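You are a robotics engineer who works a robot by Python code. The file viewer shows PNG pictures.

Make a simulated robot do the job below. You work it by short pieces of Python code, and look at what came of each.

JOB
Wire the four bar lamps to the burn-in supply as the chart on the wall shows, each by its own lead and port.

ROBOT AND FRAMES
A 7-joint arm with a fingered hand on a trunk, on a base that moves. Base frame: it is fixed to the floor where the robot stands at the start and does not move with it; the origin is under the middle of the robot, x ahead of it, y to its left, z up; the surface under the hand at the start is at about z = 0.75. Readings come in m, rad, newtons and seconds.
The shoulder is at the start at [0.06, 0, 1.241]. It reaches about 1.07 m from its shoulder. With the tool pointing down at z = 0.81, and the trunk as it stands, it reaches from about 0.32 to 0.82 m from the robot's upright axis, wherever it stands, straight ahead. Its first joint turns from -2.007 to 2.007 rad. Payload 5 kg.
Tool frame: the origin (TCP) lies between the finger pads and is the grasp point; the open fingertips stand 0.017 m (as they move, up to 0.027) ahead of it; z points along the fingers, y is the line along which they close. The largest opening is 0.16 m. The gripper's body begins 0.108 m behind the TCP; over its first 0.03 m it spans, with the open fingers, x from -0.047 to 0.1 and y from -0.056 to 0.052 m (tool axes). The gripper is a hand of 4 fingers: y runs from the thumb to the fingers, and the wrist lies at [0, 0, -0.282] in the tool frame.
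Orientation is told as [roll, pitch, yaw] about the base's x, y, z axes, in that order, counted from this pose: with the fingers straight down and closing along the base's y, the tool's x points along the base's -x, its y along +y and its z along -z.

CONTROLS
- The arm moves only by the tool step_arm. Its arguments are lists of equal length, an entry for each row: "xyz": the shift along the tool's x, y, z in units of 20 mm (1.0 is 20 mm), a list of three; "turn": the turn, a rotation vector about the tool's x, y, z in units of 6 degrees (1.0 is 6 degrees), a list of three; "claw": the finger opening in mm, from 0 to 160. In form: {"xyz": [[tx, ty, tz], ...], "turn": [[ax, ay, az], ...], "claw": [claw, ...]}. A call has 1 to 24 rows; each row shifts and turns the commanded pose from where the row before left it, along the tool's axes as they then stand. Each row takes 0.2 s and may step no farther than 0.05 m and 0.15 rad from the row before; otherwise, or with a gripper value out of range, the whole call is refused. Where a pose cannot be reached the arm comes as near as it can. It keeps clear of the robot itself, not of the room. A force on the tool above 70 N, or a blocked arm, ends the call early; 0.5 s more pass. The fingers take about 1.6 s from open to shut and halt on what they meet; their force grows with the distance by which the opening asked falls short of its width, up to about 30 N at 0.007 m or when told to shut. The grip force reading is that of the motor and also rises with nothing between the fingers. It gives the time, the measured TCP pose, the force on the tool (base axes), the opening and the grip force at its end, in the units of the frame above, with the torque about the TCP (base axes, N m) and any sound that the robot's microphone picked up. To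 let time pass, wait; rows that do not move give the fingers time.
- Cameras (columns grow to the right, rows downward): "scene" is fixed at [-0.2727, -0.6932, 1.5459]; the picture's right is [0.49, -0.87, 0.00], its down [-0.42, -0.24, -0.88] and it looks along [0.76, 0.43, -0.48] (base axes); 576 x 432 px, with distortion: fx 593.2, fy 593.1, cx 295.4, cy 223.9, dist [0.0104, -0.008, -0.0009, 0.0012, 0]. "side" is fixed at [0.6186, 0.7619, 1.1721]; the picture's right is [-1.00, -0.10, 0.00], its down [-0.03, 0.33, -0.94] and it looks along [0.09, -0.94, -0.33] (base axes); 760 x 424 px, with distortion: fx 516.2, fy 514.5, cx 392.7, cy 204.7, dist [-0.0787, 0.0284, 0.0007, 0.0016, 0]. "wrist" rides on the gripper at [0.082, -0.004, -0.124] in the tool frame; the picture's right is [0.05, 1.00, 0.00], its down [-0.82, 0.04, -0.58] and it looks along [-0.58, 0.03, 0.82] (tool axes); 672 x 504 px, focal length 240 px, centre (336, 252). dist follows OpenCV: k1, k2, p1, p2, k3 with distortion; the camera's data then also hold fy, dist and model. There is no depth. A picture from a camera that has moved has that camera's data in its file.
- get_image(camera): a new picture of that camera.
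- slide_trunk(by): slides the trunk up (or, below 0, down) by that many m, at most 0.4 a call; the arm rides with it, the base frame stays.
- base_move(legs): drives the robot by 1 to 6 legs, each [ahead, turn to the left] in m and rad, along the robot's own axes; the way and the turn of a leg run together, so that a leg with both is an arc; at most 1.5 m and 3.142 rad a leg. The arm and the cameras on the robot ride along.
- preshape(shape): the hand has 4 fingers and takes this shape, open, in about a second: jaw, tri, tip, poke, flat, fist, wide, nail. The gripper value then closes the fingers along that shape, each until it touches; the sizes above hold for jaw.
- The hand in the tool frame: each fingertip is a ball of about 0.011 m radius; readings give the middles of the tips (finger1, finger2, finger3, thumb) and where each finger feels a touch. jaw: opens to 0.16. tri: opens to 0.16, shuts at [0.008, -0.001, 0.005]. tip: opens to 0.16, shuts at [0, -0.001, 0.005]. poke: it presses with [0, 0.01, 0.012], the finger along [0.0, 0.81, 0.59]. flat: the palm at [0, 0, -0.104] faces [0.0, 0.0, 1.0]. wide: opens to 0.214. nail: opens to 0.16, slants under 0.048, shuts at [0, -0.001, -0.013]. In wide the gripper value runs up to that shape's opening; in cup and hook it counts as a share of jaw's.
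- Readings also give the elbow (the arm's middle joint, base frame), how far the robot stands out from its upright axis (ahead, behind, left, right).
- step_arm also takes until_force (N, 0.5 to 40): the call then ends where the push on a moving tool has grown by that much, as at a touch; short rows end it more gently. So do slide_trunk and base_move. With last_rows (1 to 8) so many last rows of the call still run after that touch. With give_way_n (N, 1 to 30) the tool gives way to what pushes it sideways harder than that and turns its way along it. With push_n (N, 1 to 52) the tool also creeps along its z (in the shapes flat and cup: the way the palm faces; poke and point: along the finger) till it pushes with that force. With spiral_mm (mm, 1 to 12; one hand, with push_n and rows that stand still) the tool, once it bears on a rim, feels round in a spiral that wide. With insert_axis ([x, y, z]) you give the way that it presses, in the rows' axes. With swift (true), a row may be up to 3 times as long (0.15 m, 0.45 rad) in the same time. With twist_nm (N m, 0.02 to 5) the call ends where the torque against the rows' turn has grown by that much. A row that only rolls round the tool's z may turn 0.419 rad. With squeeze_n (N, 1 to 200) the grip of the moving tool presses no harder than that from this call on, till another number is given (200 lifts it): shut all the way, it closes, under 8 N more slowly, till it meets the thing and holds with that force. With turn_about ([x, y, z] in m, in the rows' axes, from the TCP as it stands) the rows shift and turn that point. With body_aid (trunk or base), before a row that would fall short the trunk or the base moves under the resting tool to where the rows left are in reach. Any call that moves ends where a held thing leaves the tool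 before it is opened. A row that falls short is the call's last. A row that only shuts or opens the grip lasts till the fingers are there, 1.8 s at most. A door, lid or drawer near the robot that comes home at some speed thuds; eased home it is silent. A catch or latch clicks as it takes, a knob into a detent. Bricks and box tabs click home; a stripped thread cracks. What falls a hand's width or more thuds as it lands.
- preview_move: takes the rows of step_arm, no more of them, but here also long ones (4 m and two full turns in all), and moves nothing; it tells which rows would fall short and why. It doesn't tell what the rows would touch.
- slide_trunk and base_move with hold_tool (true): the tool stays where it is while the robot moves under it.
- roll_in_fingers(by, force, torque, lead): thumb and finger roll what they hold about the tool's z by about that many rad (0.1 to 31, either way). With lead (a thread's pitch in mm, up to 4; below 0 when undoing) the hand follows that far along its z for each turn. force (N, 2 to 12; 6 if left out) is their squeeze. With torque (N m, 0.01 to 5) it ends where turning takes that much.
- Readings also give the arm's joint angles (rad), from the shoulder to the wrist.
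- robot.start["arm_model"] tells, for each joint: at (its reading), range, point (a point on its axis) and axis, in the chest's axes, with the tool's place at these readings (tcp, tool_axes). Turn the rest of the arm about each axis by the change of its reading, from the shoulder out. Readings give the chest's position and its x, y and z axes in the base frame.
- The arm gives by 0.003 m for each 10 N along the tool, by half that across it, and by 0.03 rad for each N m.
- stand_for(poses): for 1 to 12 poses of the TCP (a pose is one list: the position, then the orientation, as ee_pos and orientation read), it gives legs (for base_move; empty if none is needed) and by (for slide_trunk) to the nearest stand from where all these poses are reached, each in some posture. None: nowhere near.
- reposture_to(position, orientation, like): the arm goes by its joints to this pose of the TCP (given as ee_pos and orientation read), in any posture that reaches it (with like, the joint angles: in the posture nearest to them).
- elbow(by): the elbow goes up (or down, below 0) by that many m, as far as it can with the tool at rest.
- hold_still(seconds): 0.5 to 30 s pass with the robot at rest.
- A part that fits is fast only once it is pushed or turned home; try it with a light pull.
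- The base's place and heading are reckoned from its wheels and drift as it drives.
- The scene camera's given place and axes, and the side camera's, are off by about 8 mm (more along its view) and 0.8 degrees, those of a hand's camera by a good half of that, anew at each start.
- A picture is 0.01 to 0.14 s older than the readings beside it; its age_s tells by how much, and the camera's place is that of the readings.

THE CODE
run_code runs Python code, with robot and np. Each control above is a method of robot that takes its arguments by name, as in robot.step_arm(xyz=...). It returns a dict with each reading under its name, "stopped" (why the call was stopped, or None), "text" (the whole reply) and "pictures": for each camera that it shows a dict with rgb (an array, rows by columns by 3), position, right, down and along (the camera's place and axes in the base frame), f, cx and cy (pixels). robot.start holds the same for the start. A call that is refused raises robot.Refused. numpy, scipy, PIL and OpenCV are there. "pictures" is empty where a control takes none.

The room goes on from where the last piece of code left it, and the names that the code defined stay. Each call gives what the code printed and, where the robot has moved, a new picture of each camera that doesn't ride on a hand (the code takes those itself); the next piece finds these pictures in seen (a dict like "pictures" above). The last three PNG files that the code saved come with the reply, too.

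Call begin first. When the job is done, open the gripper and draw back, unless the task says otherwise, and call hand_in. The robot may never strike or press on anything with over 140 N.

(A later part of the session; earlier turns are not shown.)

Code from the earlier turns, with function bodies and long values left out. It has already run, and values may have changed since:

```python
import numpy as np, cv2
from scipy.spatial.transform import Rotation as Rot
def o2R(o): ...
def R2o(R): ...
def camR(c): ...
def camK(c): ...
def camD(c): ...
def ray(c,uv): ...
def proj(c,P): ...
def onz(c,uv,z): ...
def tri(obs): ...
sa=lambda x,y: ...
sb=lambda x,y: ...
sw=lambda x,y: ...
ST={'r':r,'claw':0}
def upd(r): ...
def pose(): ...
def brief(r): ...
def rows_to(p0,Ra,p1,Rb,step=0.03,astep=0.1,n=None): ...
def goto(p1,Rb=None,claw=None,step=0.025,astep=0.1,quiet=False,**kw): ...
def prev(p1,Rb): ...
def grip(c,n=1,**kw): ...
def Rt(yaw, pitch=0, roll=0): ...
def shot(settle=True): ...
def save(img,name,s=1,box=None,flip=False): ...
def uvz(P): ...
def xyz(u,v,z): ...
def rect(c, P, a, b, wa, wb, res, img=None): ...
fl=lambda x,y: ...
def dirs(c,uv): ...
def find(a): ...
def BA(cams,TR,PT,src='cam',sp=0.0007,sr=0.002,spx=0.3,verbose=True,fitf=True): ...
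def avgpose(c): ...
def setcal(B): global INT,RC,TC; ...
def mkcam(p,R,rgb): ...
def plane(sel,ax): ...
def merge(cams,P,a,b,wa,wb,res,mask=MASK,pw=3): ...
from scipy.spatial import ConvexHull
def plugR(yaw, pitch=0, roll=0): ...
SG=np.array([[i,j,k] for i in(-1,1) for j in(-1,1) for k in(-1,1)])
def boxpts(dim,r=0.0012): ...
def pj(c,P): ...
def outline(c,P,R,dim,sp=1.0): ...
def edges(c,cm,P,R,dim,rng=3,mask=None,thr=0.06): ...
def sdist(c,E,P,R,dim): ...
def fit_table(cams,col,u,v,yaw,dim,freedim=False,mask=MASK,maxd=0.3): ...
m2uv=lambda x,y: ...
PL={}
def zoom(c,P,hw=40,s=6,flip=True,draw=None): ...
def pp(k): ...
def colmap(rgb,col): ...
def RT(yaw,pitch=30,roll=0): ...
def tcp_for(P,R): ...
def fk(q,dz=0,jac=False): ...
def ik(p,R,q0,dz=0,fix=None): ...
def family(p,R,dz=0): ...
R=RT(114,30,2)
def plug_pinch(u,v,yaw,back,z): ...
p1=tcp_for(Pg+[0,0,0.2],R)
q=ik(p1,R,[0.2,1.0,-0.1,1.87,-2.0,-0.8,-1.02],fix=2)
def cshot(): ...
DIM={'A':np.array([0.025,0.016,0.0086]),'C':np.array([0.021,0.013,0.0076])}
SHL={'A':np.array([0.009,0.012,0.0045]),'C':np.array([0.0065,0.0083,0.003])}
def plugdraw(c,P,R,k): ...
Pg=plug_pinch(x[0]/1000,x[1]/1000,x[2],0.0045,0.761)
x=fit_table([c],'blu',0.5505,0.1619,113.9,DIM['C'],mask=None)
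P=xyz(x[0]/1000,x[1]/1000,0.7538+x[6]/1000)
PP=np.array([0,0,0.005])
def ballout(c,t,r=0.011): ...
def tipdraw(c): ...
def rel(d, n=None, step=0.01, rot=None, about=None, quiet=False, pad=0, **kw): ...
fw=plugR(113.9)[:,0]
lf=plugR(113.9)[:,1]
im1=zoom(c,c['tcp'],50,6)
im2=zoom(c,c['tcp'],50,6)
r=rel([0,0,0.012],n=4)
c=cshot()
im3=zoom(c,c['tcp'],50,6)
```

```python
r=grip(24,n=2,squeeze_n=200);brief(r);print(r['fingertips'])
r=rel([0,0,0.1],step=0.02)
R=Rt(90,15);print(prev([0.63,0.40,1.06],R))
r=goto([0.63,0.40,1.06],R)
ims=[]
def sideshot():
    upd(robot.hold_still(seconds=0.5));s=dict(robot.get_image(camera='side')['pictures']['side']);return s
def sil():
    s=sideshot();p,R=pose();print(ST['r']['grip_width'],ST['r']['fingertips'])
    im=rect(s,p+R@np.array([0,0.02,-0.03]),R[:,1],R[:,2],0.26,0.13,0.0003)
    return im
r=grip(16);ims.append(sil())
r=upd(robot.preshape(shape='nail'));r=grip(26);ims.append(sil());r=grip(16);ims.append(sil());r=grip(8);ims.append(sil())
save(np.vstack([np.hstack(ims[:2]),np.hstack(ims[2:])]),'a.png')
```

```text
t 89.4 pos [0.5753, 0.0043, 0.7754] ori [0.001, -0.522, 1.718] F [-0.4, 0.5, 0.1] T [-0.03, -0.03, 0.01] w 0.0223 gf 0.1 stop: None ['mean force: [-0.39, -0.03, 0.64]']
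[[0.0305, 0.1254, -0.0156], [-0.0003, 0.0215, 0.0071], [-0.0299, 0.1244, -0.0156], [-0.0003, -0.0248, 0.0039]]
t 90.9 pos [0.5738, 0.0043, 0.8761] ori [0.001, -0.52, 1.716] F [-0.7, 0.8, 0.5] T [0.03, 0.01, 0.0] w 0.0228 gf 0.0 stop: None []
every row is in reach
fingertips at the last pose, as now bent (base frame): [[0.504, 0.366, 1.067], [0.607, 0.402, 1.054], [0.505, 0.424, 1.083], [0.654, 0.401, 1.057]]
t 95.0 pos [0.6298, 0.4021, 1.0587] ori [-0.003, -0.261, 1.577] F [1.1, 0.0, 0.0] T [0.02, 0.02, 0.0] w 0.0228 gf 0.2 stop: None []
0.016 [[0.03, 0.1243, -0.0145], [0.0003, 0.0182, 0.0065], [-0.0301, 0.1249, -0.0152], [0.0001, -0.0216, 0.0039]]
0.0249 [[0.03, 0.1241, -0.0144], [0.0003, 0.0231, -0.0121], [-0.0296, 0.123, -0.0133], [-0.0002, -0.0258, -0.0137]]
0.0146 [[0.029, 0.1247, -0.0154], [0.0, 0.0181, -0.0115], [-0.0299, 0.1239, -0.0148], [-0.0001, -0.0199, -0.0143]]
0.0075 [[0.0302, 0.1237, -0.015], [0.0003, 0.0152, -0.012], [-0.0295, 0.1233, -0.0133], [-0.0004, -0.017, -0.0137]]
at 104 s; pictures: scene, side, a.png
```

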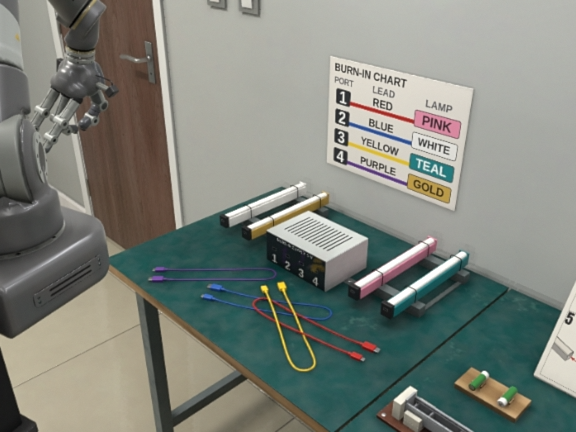

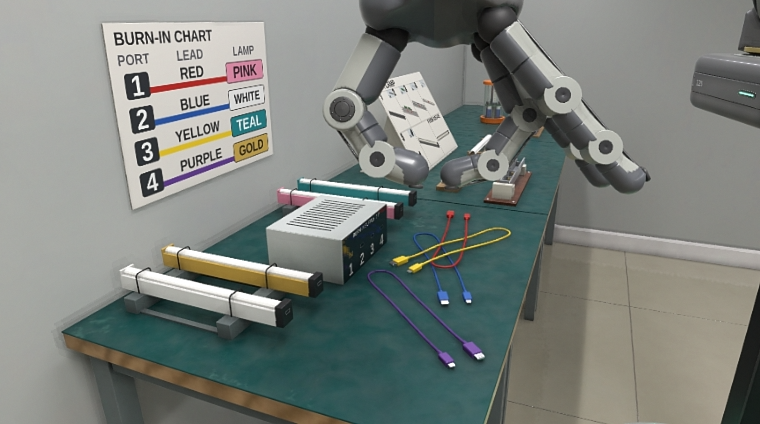

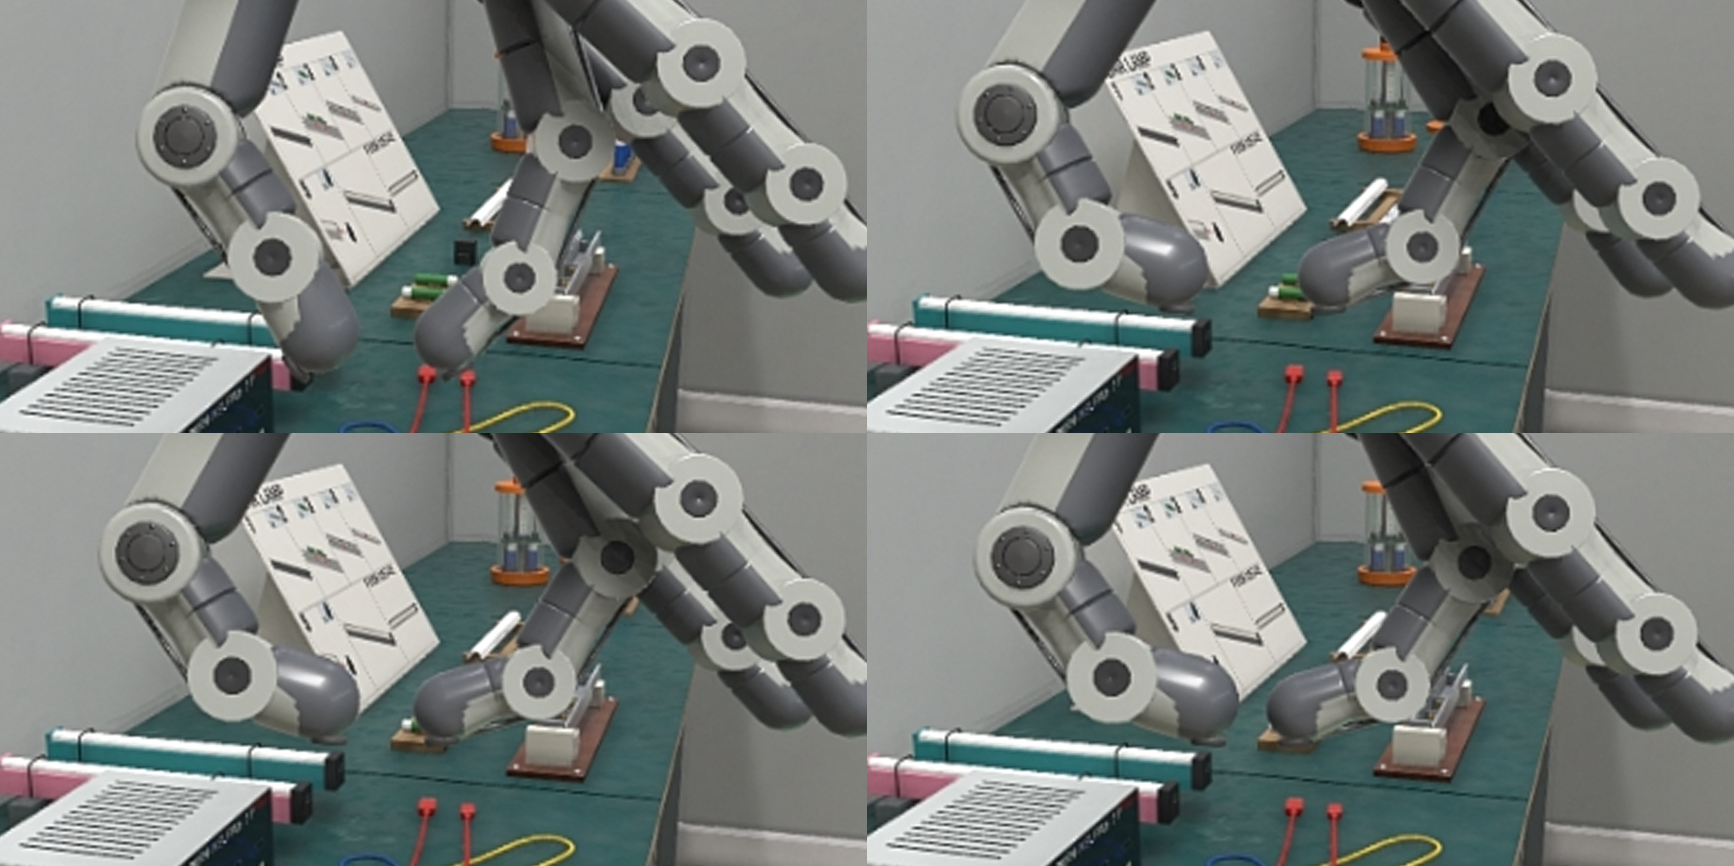

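```python
R=Rt(90,95);p1=np.array([0.63,0.53,1.13]);print(prev(p1,R))
r=goto(p1,R,claw=16)
s=sideshot();p,R=pose()
im=rect(s,p+R@np.array([0,0.0,-0.003]),R[:,1],R[:,0],0.13,0.06,0.0001);save(im,'a.png')
print(r['joint angles'])
r=goto([0.63,0.40,1.06],Rt(90,15))
for sq in (5,10,20,200):
    grip(20,squeeze_n=200);r=grip(0,n=3,squeeze_n=sq);a=r['fingertips'];r=upd(robot.hold_still(seconds=3));print(sq,r['gripper_force'],a[0],r['fingertips'])
r=grip(20,squeeze_n=200)
```

```text
every row is in reach
fingertips at the last pose, as now bent (base frame): [[0.506, 0.516, 1.101], [0.617, 0.516, 1.13], [0.508, 0.513, 1.161], [0.648, 0.514, 1.13]]
t 107.2 pos [0.6291, 0.5293, 1.1312] ori [-3.135, -1.485, -1.575] F [0.4, 1.2, -0.3] T [0.0, 0.03, -0.02] w 0.0152 gf 0.0 stop: None []
[-0.01, 1.047, 0.597, 1.763, -1.056, -1.253, -0.949]
t 110.8 pos [0.6331, 0.3985, 1.0598] ori [0.003, -0.267, 1.565] F [0.3, 0.2, -0.1] T [-0.01, 0.01, -0.01] w 0.0152 gf 0.1 stop: None []
5 5.2 [0.0295, 0.1102, -0.0041] [[0.0297, 0.101, 0.0023], [-0.0003, 0.0069, -0.0119], [-0.03, 0.1003, 0.0016], [-0.0004, -0.012, -0.0137]]
10 9.9 [0.03, 0.1126, -0.0049] [[0.0295, 0.094, 0.0037], [-0.0002, 0.0062, -0.0123], [-0.0303, 0.0956, 0.0035], [-0.0001, -0.0129, -0.0134]]
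20 19.9 [0.0303, 0.1146, -0.0068] [[0.0296, 0.0942, 0.005], [0.0003, 0.0057, -0.0122], [-0.0301, 0.0934, 0.005], [-0.0002, -0.0116, -0.014]]
200 29.9 [0.0293, 0.1091, -0.0023] [[0.0298, 0.0941, 0.004], [-0.0005, 0.0056, -0.0117], [-0.0298, 0.0947, 0.0036], [-0.0003, -0.0111, -0.014]]
at 136 s; pictures: scene, side, a.png
```

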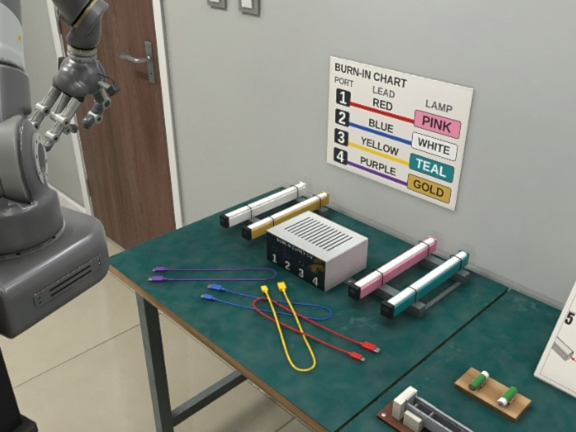

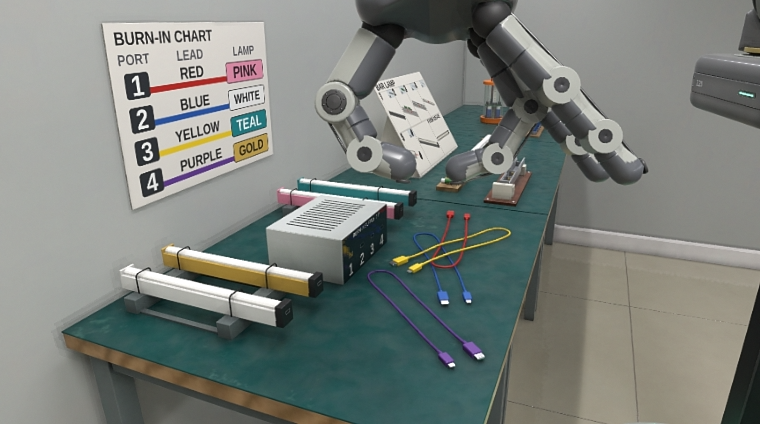

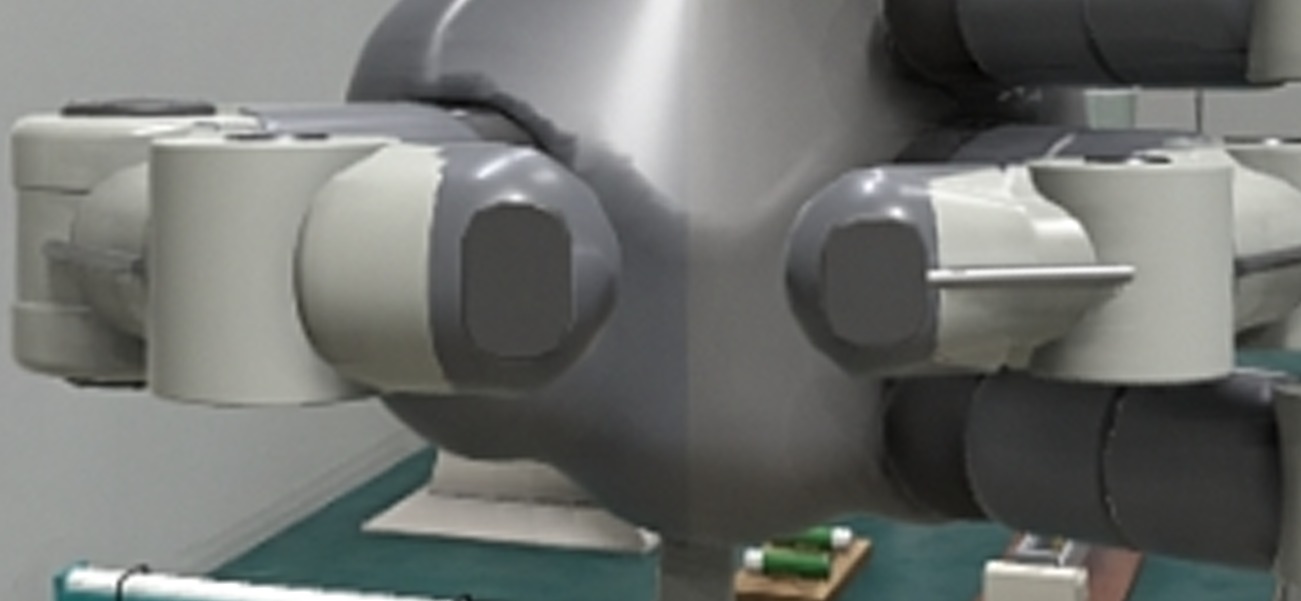

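```python
for cl in (8,4,1):
    r=grip(cl,n=2);r=upd(robot.hold_still(seconds=4));print(cl,r['grip_width'],r['gripper_force'],r['fingertips'])
grip(22)
PN=np.array([0,0,-0.0065])   # pinch point in nail shape
R=RT(113.9,27,0)
Pg=plug_pinch(0.5500,0.1628,113.9,0.0035,0.759)
r=goto(Pg+[0,0,0.12]-R@PN,R,quiet=True)
r=goto(Pg+[0,0,0.015]-R@PN,R);print(r['joint angles'])
c=cshot();x=fit_table([c],'blu',0.5505,0.1619,113.9,DIM['C'],mask=None);P=xyz(x[0]/1000,x[1]/1000,0.7538+x[6]/1000)
print('pinch rel plug',plugR(113.9).T@(c['tcp']+c['R']@PN-P)*1000)
print(uvz(c['tcp']+c['tips']@c['R'].T))
save(zoom(c,P,80,6,draw=plugdraw(c,P,plugR(x[2]),'C')+tipdraw(c)),'b.png')
```

```text
8 0.0071 0.1 [[0.0301, 0.1233, -0.0129], [0.0001, 0.0141, -0.0117], [-0.03, 0.1239, -0.014], [-0.0005, -0.0164, -0.0131]]
4 0.0038 0.1 [[0.0305, 0.1252, -0.0155], [0.0005, 0.0112, -0.0117], [-0.0293, 0.1221, -0.0133], [0.0001, -0.0155, -0.0136]]
1 0.0002 30.5 [[0.0302, 0.0949, 0.005], [0.0016, 0.0064, -0.0124], [-0.0294, 0.0943, 0.0046], [-0.0003, -0.0101, -0.0151]]
t 157.7 pos [0.5736, 0.0099, 0.7683] ori [0.003, -0.476, 1.716] F [0.2, -0.1, 0.1] T [0.04, -0.02, -0.02] w 0.0207 gf 0.1 stop: None []
[0.269, 1.042, 0.014, 1.932, -2.084, -0.641, -1.1]
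blu [552.6133 164.679  112.769   20.9997  12.9991   7.5996  -0.3889] views 1 med 0.16
pinch rel plug [-2.8986  3.4828 21.2177]
[[0.4485 0.0824 0.7682]
 [0.5319 0.1493 0.779 ]
 [0.4276 0.1305 0.7956]
 [0.5746 0.1674 0.7815]]
at 158 s; pictures: scene, side, b.png
```

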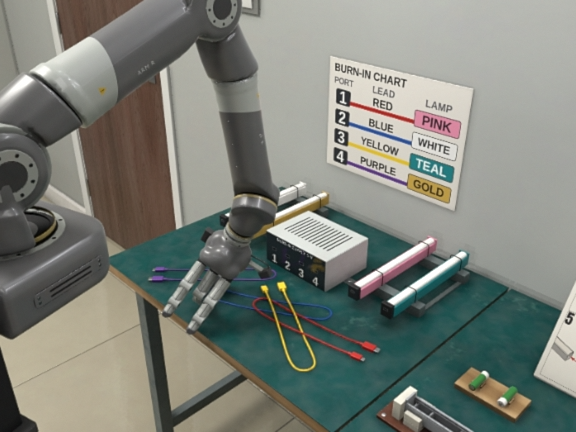

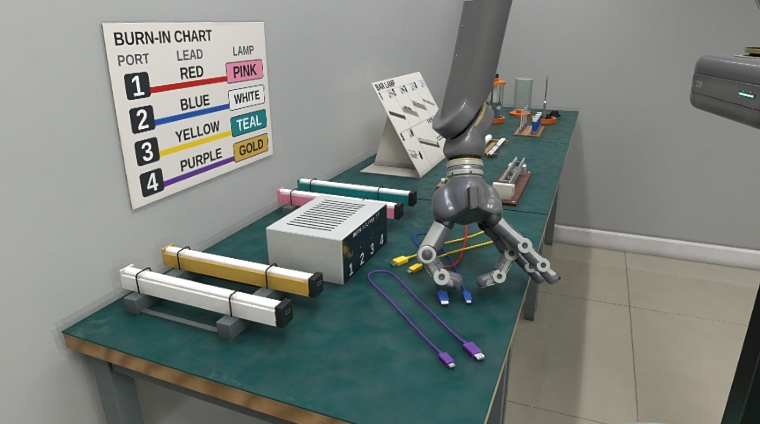

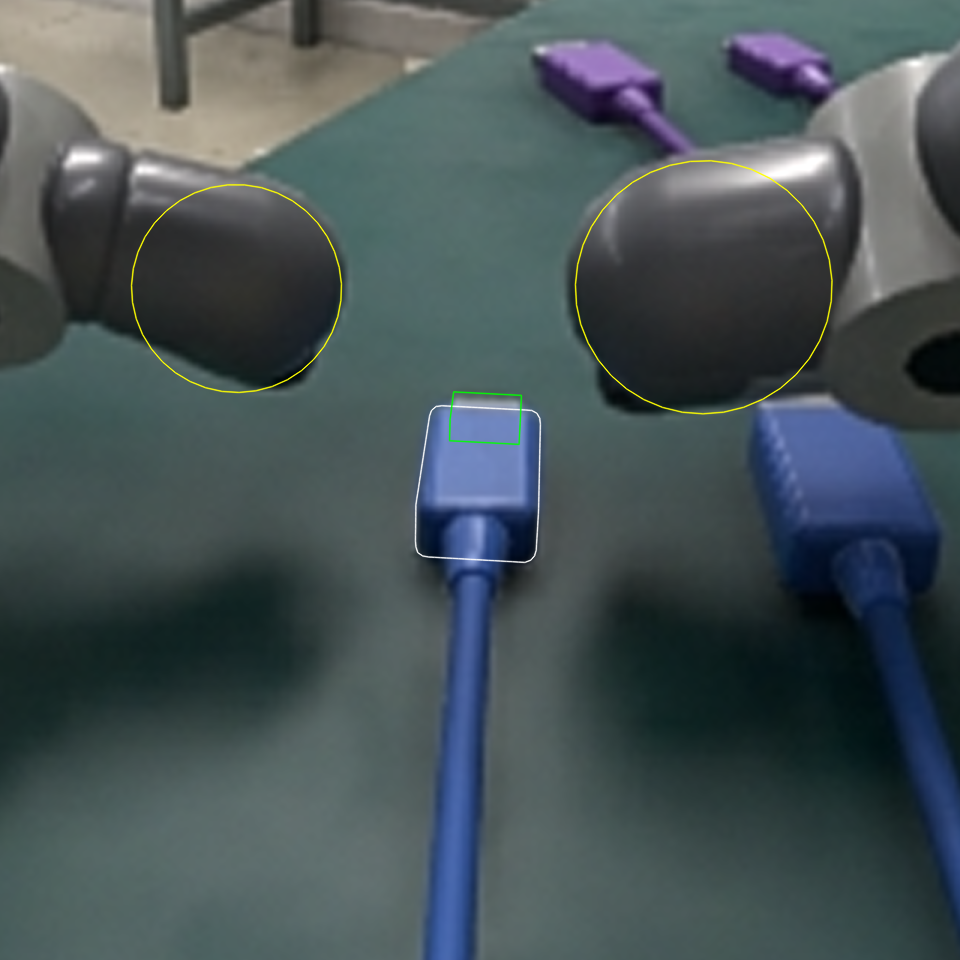

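```python
rel([0,0,0.05],step=0.02,quiet=True)
r=upd(robot.preshape(shape='tip'));grip(20)
R=RT(113.9,10,0)
Pg=plug_pinch(0.5526,0.1640,113.9,-0.001,0.7665)
r=goto(Pg+[0,0,0.02]-R@PP,R,quiet=True)
r=goto(Pg+[0,0,0.003]-R@PP,R,until_force=3)
r=rel([0,0,-0.006],n=4,until_force=2.5)
r=rel([0,0,0.0015],quiet=True)
r=upd(robot.step_arm(xyz=[[0,0,0]]*12,turn=[[0,0,0]]*12,claw=list(np.linspace(24,72,12))));ST['claw']=72;brief(r)
r=rel([0,0,0.05],step=0.02)
c=cshot();save(c['rgb'],'w.png',2,flip=True)
```

```text
t 166.8 pos [0.5767, 0.008, 0.7722] ori [-0.002, -0.177, 1.714] F [0.3, -0.3, -0.2] T [0.01, 0.0, -0.02] w 0.0214 gf 0.1 stop: None []
t 168.2 pos [0.5779, 0.0081, 0.77] ori [-0.004, -0.175, 1.714] F [-0.6, -0.6, 2.8] T [-0.03, -0.07, 0.01] w 0.0203 gf 0.1 stop: stopped in row 4: the force on the tool changed by as much as was asked; the commanded pose now lies on the row's line, as far along as the tool got ['touch: [-, -, -, [0.0073, -0.0249, 0.0187]]', "stopped in row 4: the force on the tool changed by as much as was asked; the commanded pose now lies on the row's line, as far along as the tool got"]
t 173.6 pos [0.5778, 0.0067, 0.7706] ori [-0.002, -0.177, 1.714] F [0.3, 0.8, -0.7] T [0.0, 0.01, 0.02] w 0.0707 gf 0.0 stop: None ['mean force: [-0.12, -0.03, 0.01]']
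t 174.7 pos [0.5807, 0.0099, 0.8217] ori [-0.002, -0.177, 1.714] F [0.1, -0.1, -0.2] T [0.01, 0.0, -0.01] w 0.071 gf 0.0 stop: None []
at 175 s; pictures: scene, side, w.png
```

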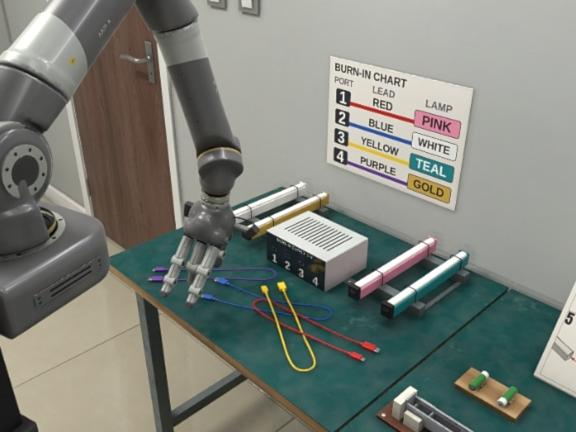

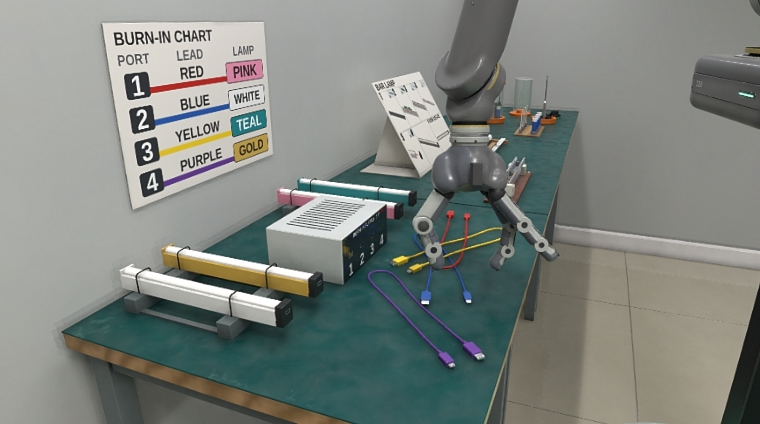

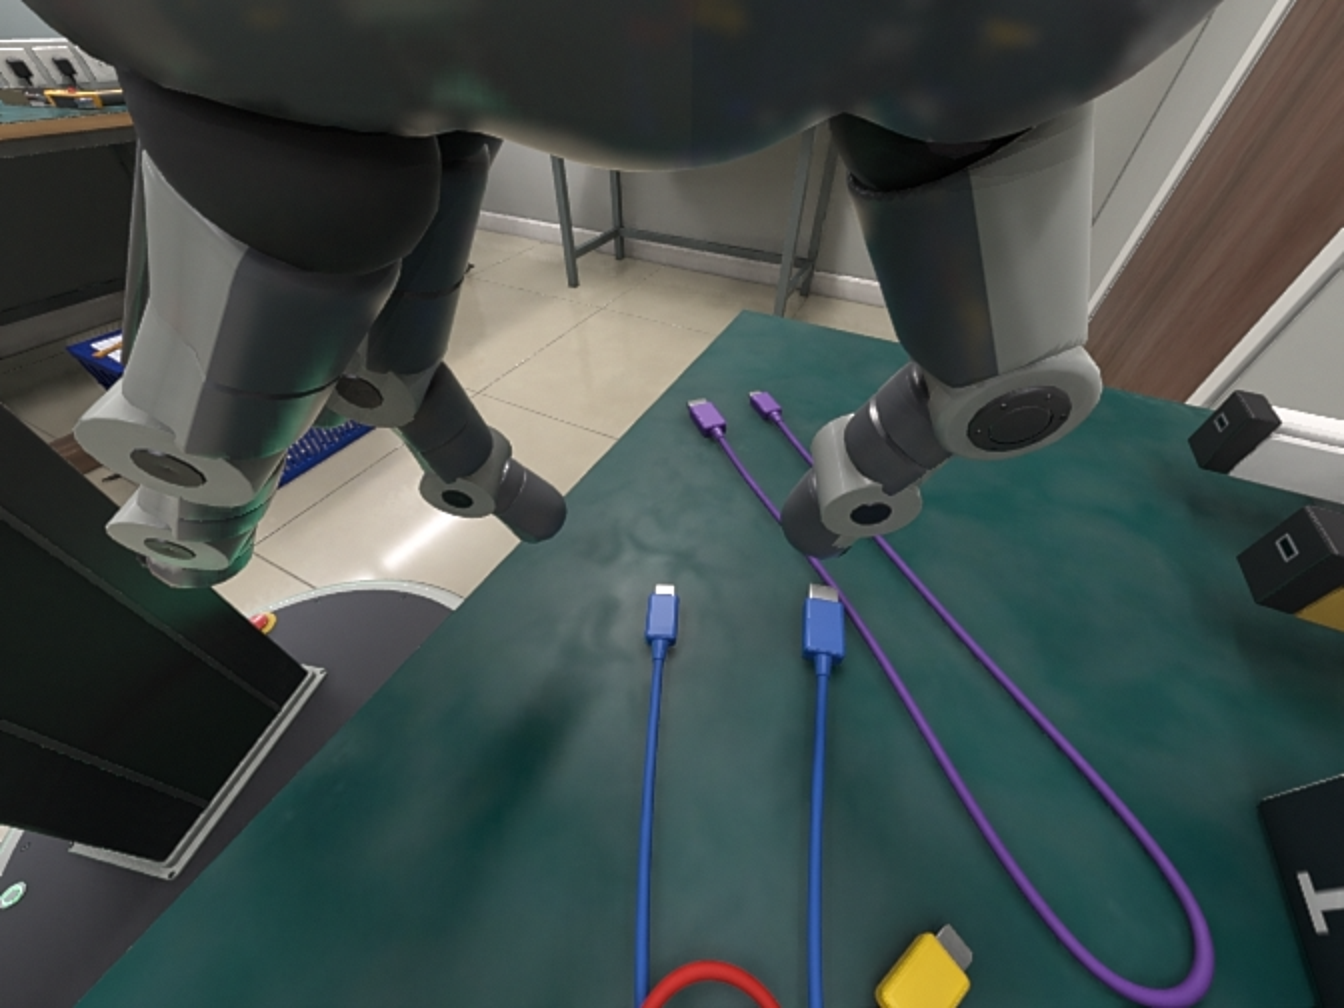

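```python
x=fit_table([c],'blu',0.5526,0.1640,113.9,DIM['C'],mask=None)
grip(22);r=upd(robot.preshape(shape='nail'));grip(20)
yaw=x[2];R=RT(yaw,27,0)
Pg=plug_pinch(x[0]/1000,x[1]/1000,yaw,0.003,0.759)
r=goto(Pg+[0,0,0.03]-R@PN,R,quiet=True)
r=goto(Pg+[0,0,0.008]-R@PN,R)
c=cshot();x=fit_table([c],'blu',x[0]/1000,x[1]/1000,yaw,DIM['C'],mask=None);P=xyz(x[0]/1000,x[1]/1000,0.7538+x[6]/1000)
e=plugR(yaw).T@(c['tcp']+c['R']@PN-P);print('pinch rel plug',e*1000)
rel(plugR(yaw)@np.array([-0.003-e[0],-e[1],0]),quiet=True)
r=rel([0,0,-0.012],n=8,until_force=3)
c=cshot();im1=zoom(c,c['tcp'],50,6)
r=grip(3,n=3,squeeze_n=6);brief(r);print(r['fingertips'])
c=cshot();im2=zoom(c,c['tcp'],50,6)
save(np.hstack([im1,im2]),'a.png')
```

```text
blu [552.8573 164.2788 113.0788  20.9993  13.       7.5996  -0.0864] views 1 med 0.11
t 182.8 pos [0.5756, 0.0101, 0.7613] ori [0.003, -0.468, 1.7] F [-0.4, -0.2, -0.3] T [-0.01, -0.01, 0.0] w 0.0196 gf 0.1 stop: None []
blu [551.7788 165.752  112.9953  20.9998  12.9989   7.5998  -0.3112] views 1 med 0.17
pinch rel plug [-4.6658  0.8662 12.7858]
t 185.9 pos [0.5757, 0.0113, 0.7504] ori [0.0, -0.468, 1.7] F [-0.5, 0.4, 0.9] T [0.0, -0.02, -0.01] w 0.0199 gf 0.0 stop: stopped in row 8: the force on the tool changed by as much as was asked; the commanded pose now lies on the row's line, as far along as the tool got ['touch: [-, -, -, [0.0073, -0.0149, -0.0025]]', "stopped in row 8: the force on the tool changed by as much as was asked; the commanded pose now lies on the row's line, as far along as the tool got"]
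t 187.9 pos [0.5744, 0.0111, 0.753] ori [0.004, -0.467, 1.696] F [-3.3, -0.7, 1.4] T [-0.1, 0.15, -0.08] w 0.0064 gf 5.0 stop: None ['mean force: [-0.39, -0.46, 1.18]', 'touch: [[0.0344, 0.1053, -0.015], [0.0022, 0.0049, -0.0083], -, [0.0027, -0.0079, -0.0083]]']
[[0.0298, 0.118, -0.0091], [-0.0001, 0.0122, -0.0118], [-0.0305, 0.1133, -0.0059], [0.0001, -0.0176, -0.0142]]
at 188 s; pictures: scene, side, a.png
```

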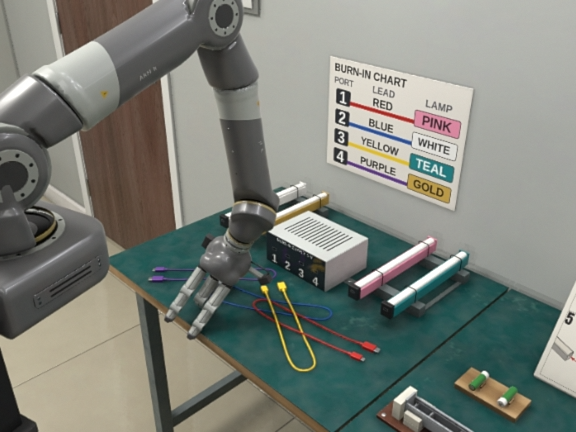

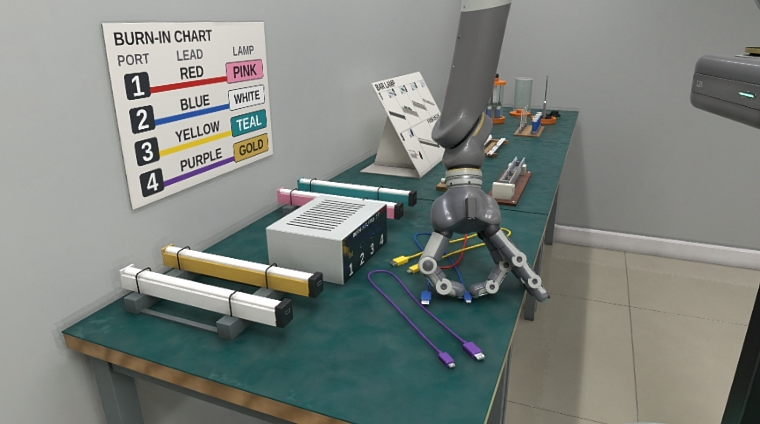

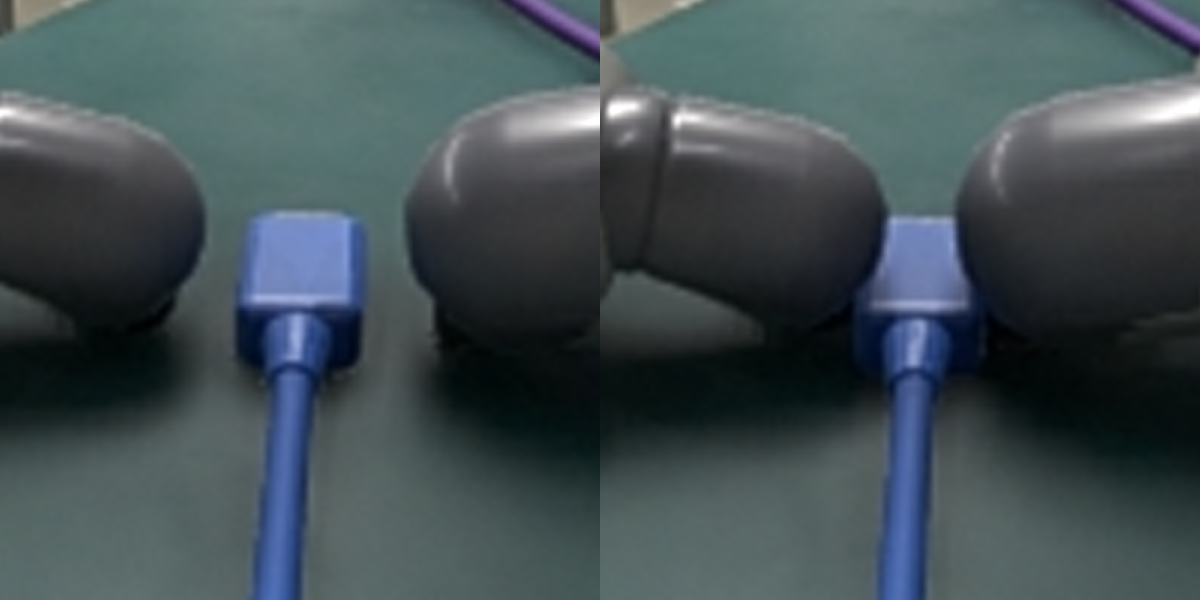

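```python
r=rel([0,0,0.02],n=6);print(r['fingertips'])
c=cshot();im1=zoom(c,c['tcp'],50,6)
r=upd(robot.hold_still(seconds=3));brief(r);print(r['fingertips'])
c=cshot();im2=zoom(c,c['tcp'],50,6)
save(np.hstack([im1,im2]),'a.png')
s=sideshot();save(s['rgb'],'b.png',8,box=(410,240,520,330))
```

```text
t 190.1 pos [0.5748, 0.0104, 0.772] ori [0.007, -0.467, 1.693] F [-1.7, -0.6, 0.8] T [-0.09, 0.19, -0.09] w 0.0055 gf 5.5 stop: None ['touch: [[0.0354, 0.102, 0.0066], [0.0001, 0.0046, -0.003], -, [0.001, -0.0082, -0.0028]]']
[[0.0297, 0.1054, -0.0004], [-0.0001, 0.0122, -0.0118], [-0.0306, 0.0954, 0.0042], [0.0007, -0.0173, -0.0141]]
t 193.6 pos [0.5758, 0.0101, 0.772] ori [0.005, -0.469, 1.694] F [-1.8, -0.9, 0.9] T [-0.06, 0.22, -0.01] w 0.0055 gf 5.6 stop: None ['mean force: [-1.96, -0.41, 1.53]', 'touch: [[0.0354, 0.1023, 0.0068], [0.0007, 0.0055, -0.0032], -, [0.0008, -0.0074, -0.0024]]']
[[0.0297, 0.1054, -0.0004], [-0.0001, 0.0122, -0.0118], [-0.0306, 0.0954, 0.0042], [0.0007, -0.0173, -0.0141]]
at 195 s; pictures: scene, side, a.png, b.png
```

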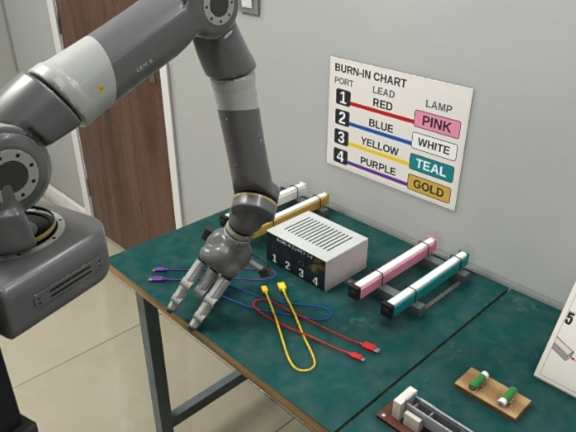

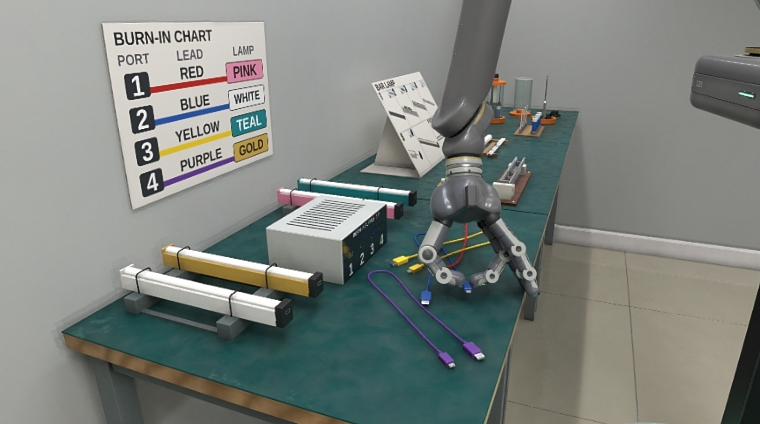

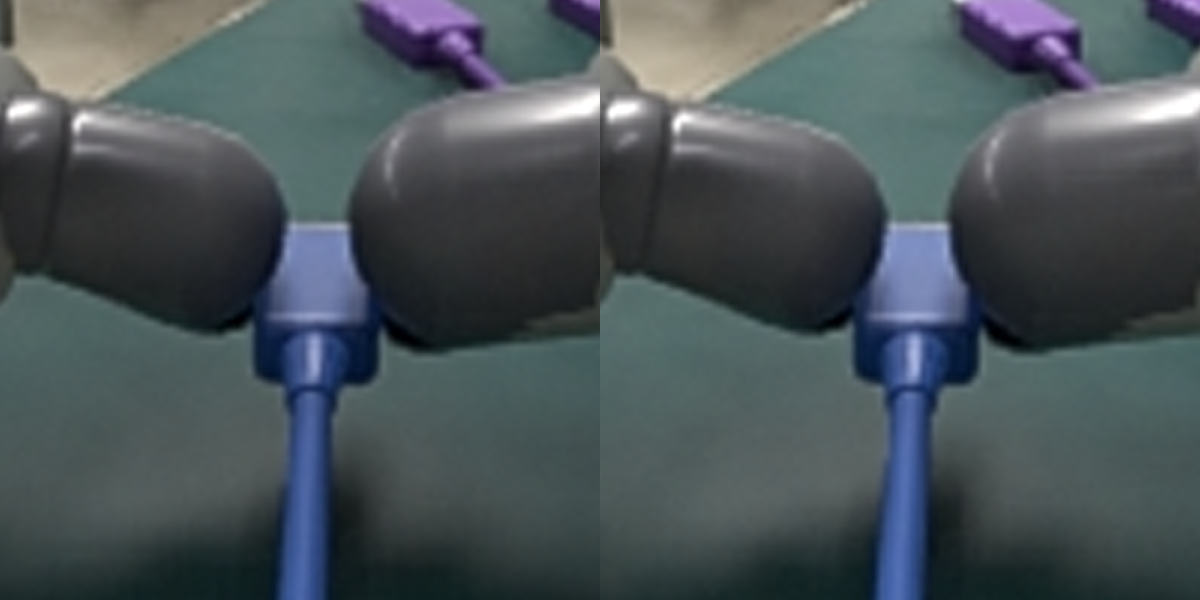

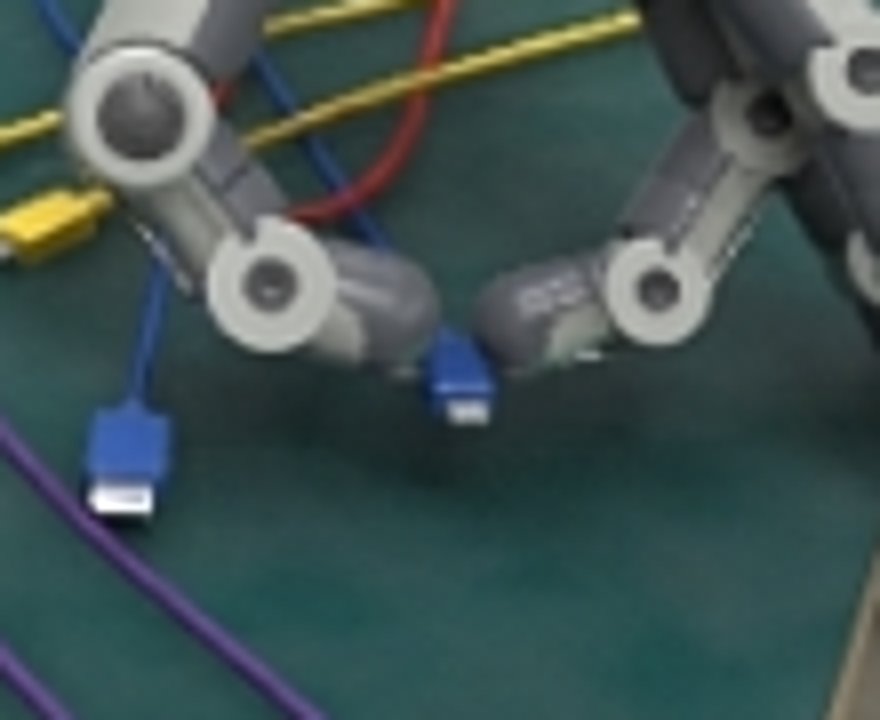

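```python
def path(way,step=0.012,astep=0.06,pp=None,**kw):
    # way: list of (pinch position, R); straight segments of the pinch point
    pp=PN if pp is None else pp
    p0,Ra=pose();P0=p0+Ra@pp;X=[];T=[];pc,Rc=p0,Ra
    for P1,Rb in way:
        rv=Rot.from_matrix(Ra.T@Rb).as_rotvec();n=max(1,int(np.ceil(max(np.linalg.norm(P1-P0)/step,np.linalg.norm(rv)/astep))))
        for i in range(1,n+1):
            Ri=Ra@Rot.from_rotvec(rv*i/n).as_matrix();pi=P0+(P1-P0)*i/n-Ri@pp
            a,b=rows_to(pc,Rc,pi,Ri,n=1);X+=a;T+=b;pc,Rc=pi,Ri
        P0,Ra=P1,Rb
    for i in range(0,len(X),24):
        r=upd(robot.step_arm(xyz=X[i:i+24],turn=T[i:i+24],claw=[ST['claw']]*len(X[i:i+24]),**kw))
        if r['stopped']: break
    brief(r);print('q',r['joint angles']);return r
r=rel([0,0,0.03],n=5);c=cshot();im1=zoom(c,c['tcp'],50,6)
r=path([(xyz(0.57,0.22,0.83),RT(90,27)),(xyz(0.62,0.30,0.83),RT(50,27))])
c=cshot();im2=zoom(c,c['tcp'],50,6)
save(np.hstack([im1,im2]),'a.png');save(c['rgb'],'w.png',2,flip=True)
```

```text
t 196.1 pos [0.5774, 0.0104, 0.8012] ori [-0.002, -0.472, 1.696] F [0.3, -0.8, 0.6] T [0.01, 0.01, 0.01] w 0.0047 gf 2.8 stop: None ['touch: [-, [0.0007, 0.0045, -0.0026], -, [0.0012, -0.0079, -0.0021]]']
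t 200.8 pos [0.6808, 0.1238, 0.8257] ori [-0.005, -0.467, 0.605] F [-0.7, -0.4, -0.4] T [0.03, -0.01, 0.02] w 0.0043 gf 3.0 stop: None ['touch: [-, [-0.0001, 0.0049, -0.002], -, [0.0017, -0.0077, -0.0018]]']
q [-0.063, 0.876, 0.066, 2.091, -0.539, -0.337, -1.36]
at 202 s; pictures: scene, side, a.png, w.png
```

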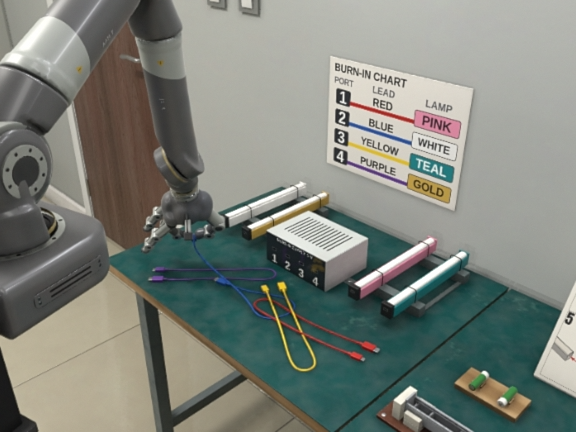

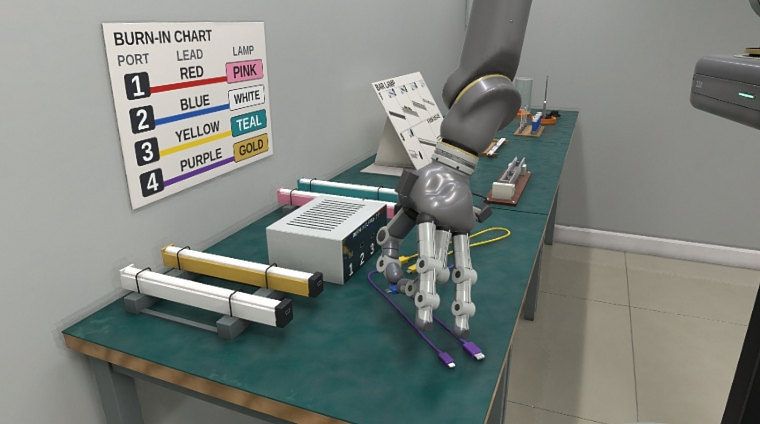

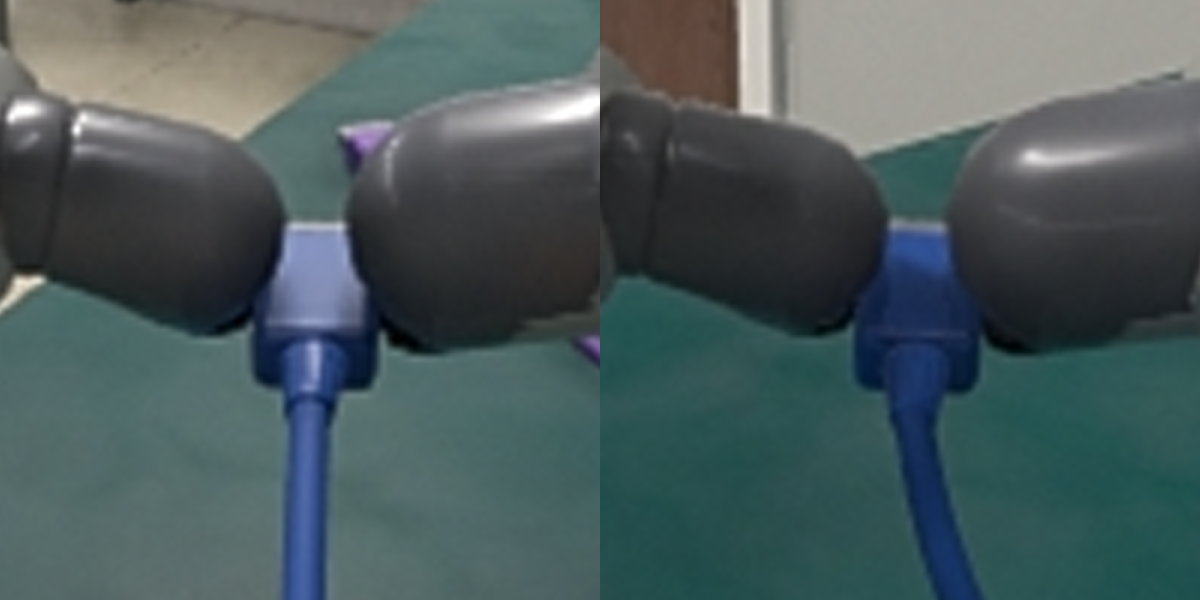

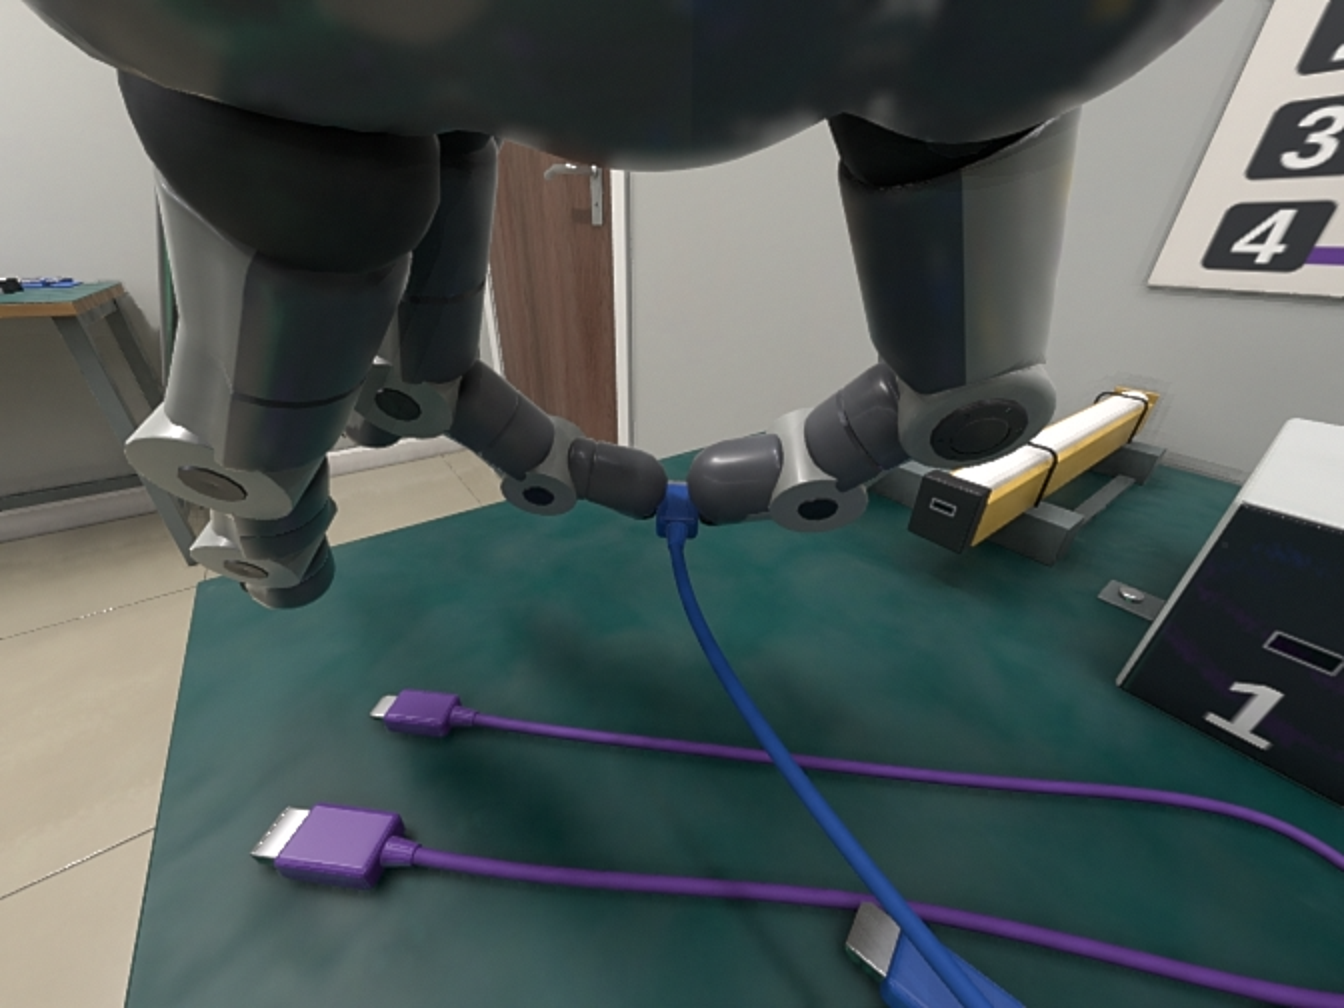

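```python
r=path([(xyz(0.66,0.364,0.805),RT(10,27)),(xyz(0.68,0.364,0.80),RT(0,27))])
c=cshot();im1=zoom(c,c['tcp'],50,6)
r=grip(0,n=3,squeeze_n=15);brief(r);print(r['fingertips'])
c=cshot();im2=zoom(c,c['tcp'],50,6);brief(ST['r'])
save(np.hstack([im1,im2]),'a.png');save(c['rgb'],'w.png',2,flip=True)
```

```text
t 205.0 pos [0.7581, 0.1671, 0.7903] ori [0.002, -0.467, -0.279] F [-0.2, 0.2, -0.5] T [-0.04, 0.04, 0.03] w 0.0043 gf 2.5 stop: None ['touch: [-, [-0.0001, 0.0044, -0.0023], -, [0.0036, -0.0082, -0.0017]]']
q [-0.716, 1.103, -0.394, 1.744, 0.298, 0.01, -1.009]
t 206.5 pos [0.7581, 0.1673, 0.7902] ori [0.002, -0.467, -0.277] F [-1.3, 0.2, -0.6] T [-0.02, -0.02, 0.01] w 0.0039 gf 6.4 stop: None ['mean force: [-0.2, -0.32, 0.1]', 'touch: [-, [0.0001, 0.0041, -0.002], -, [0.0027, -0.0081, -0.0025]]']
[[0.0304, 0.0953, 0.0035], [0.0004, 0.0118, -0.0109], [-0.0297, 0.0961, 0.0041], [0.0007, -0.0173, -0.0141]]
t 207.0 pos [0.7581, 0.1673, 0.7902] ori [0.002, -0.467, -0.277] F [-0.4, 0.5, -0.5] T [0.0, -0.02, 0.0] w 0.004 gf 6.6 stop: None ['mean force: [-0.05, 0.1, -0.25]', 'touch: [-, [-0.0001, 0.0044, -0.0018], -, [0.0024, -0.0079, -0.0015]]']
at 207 s; pictures: scene, side, a.png, w.png
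```

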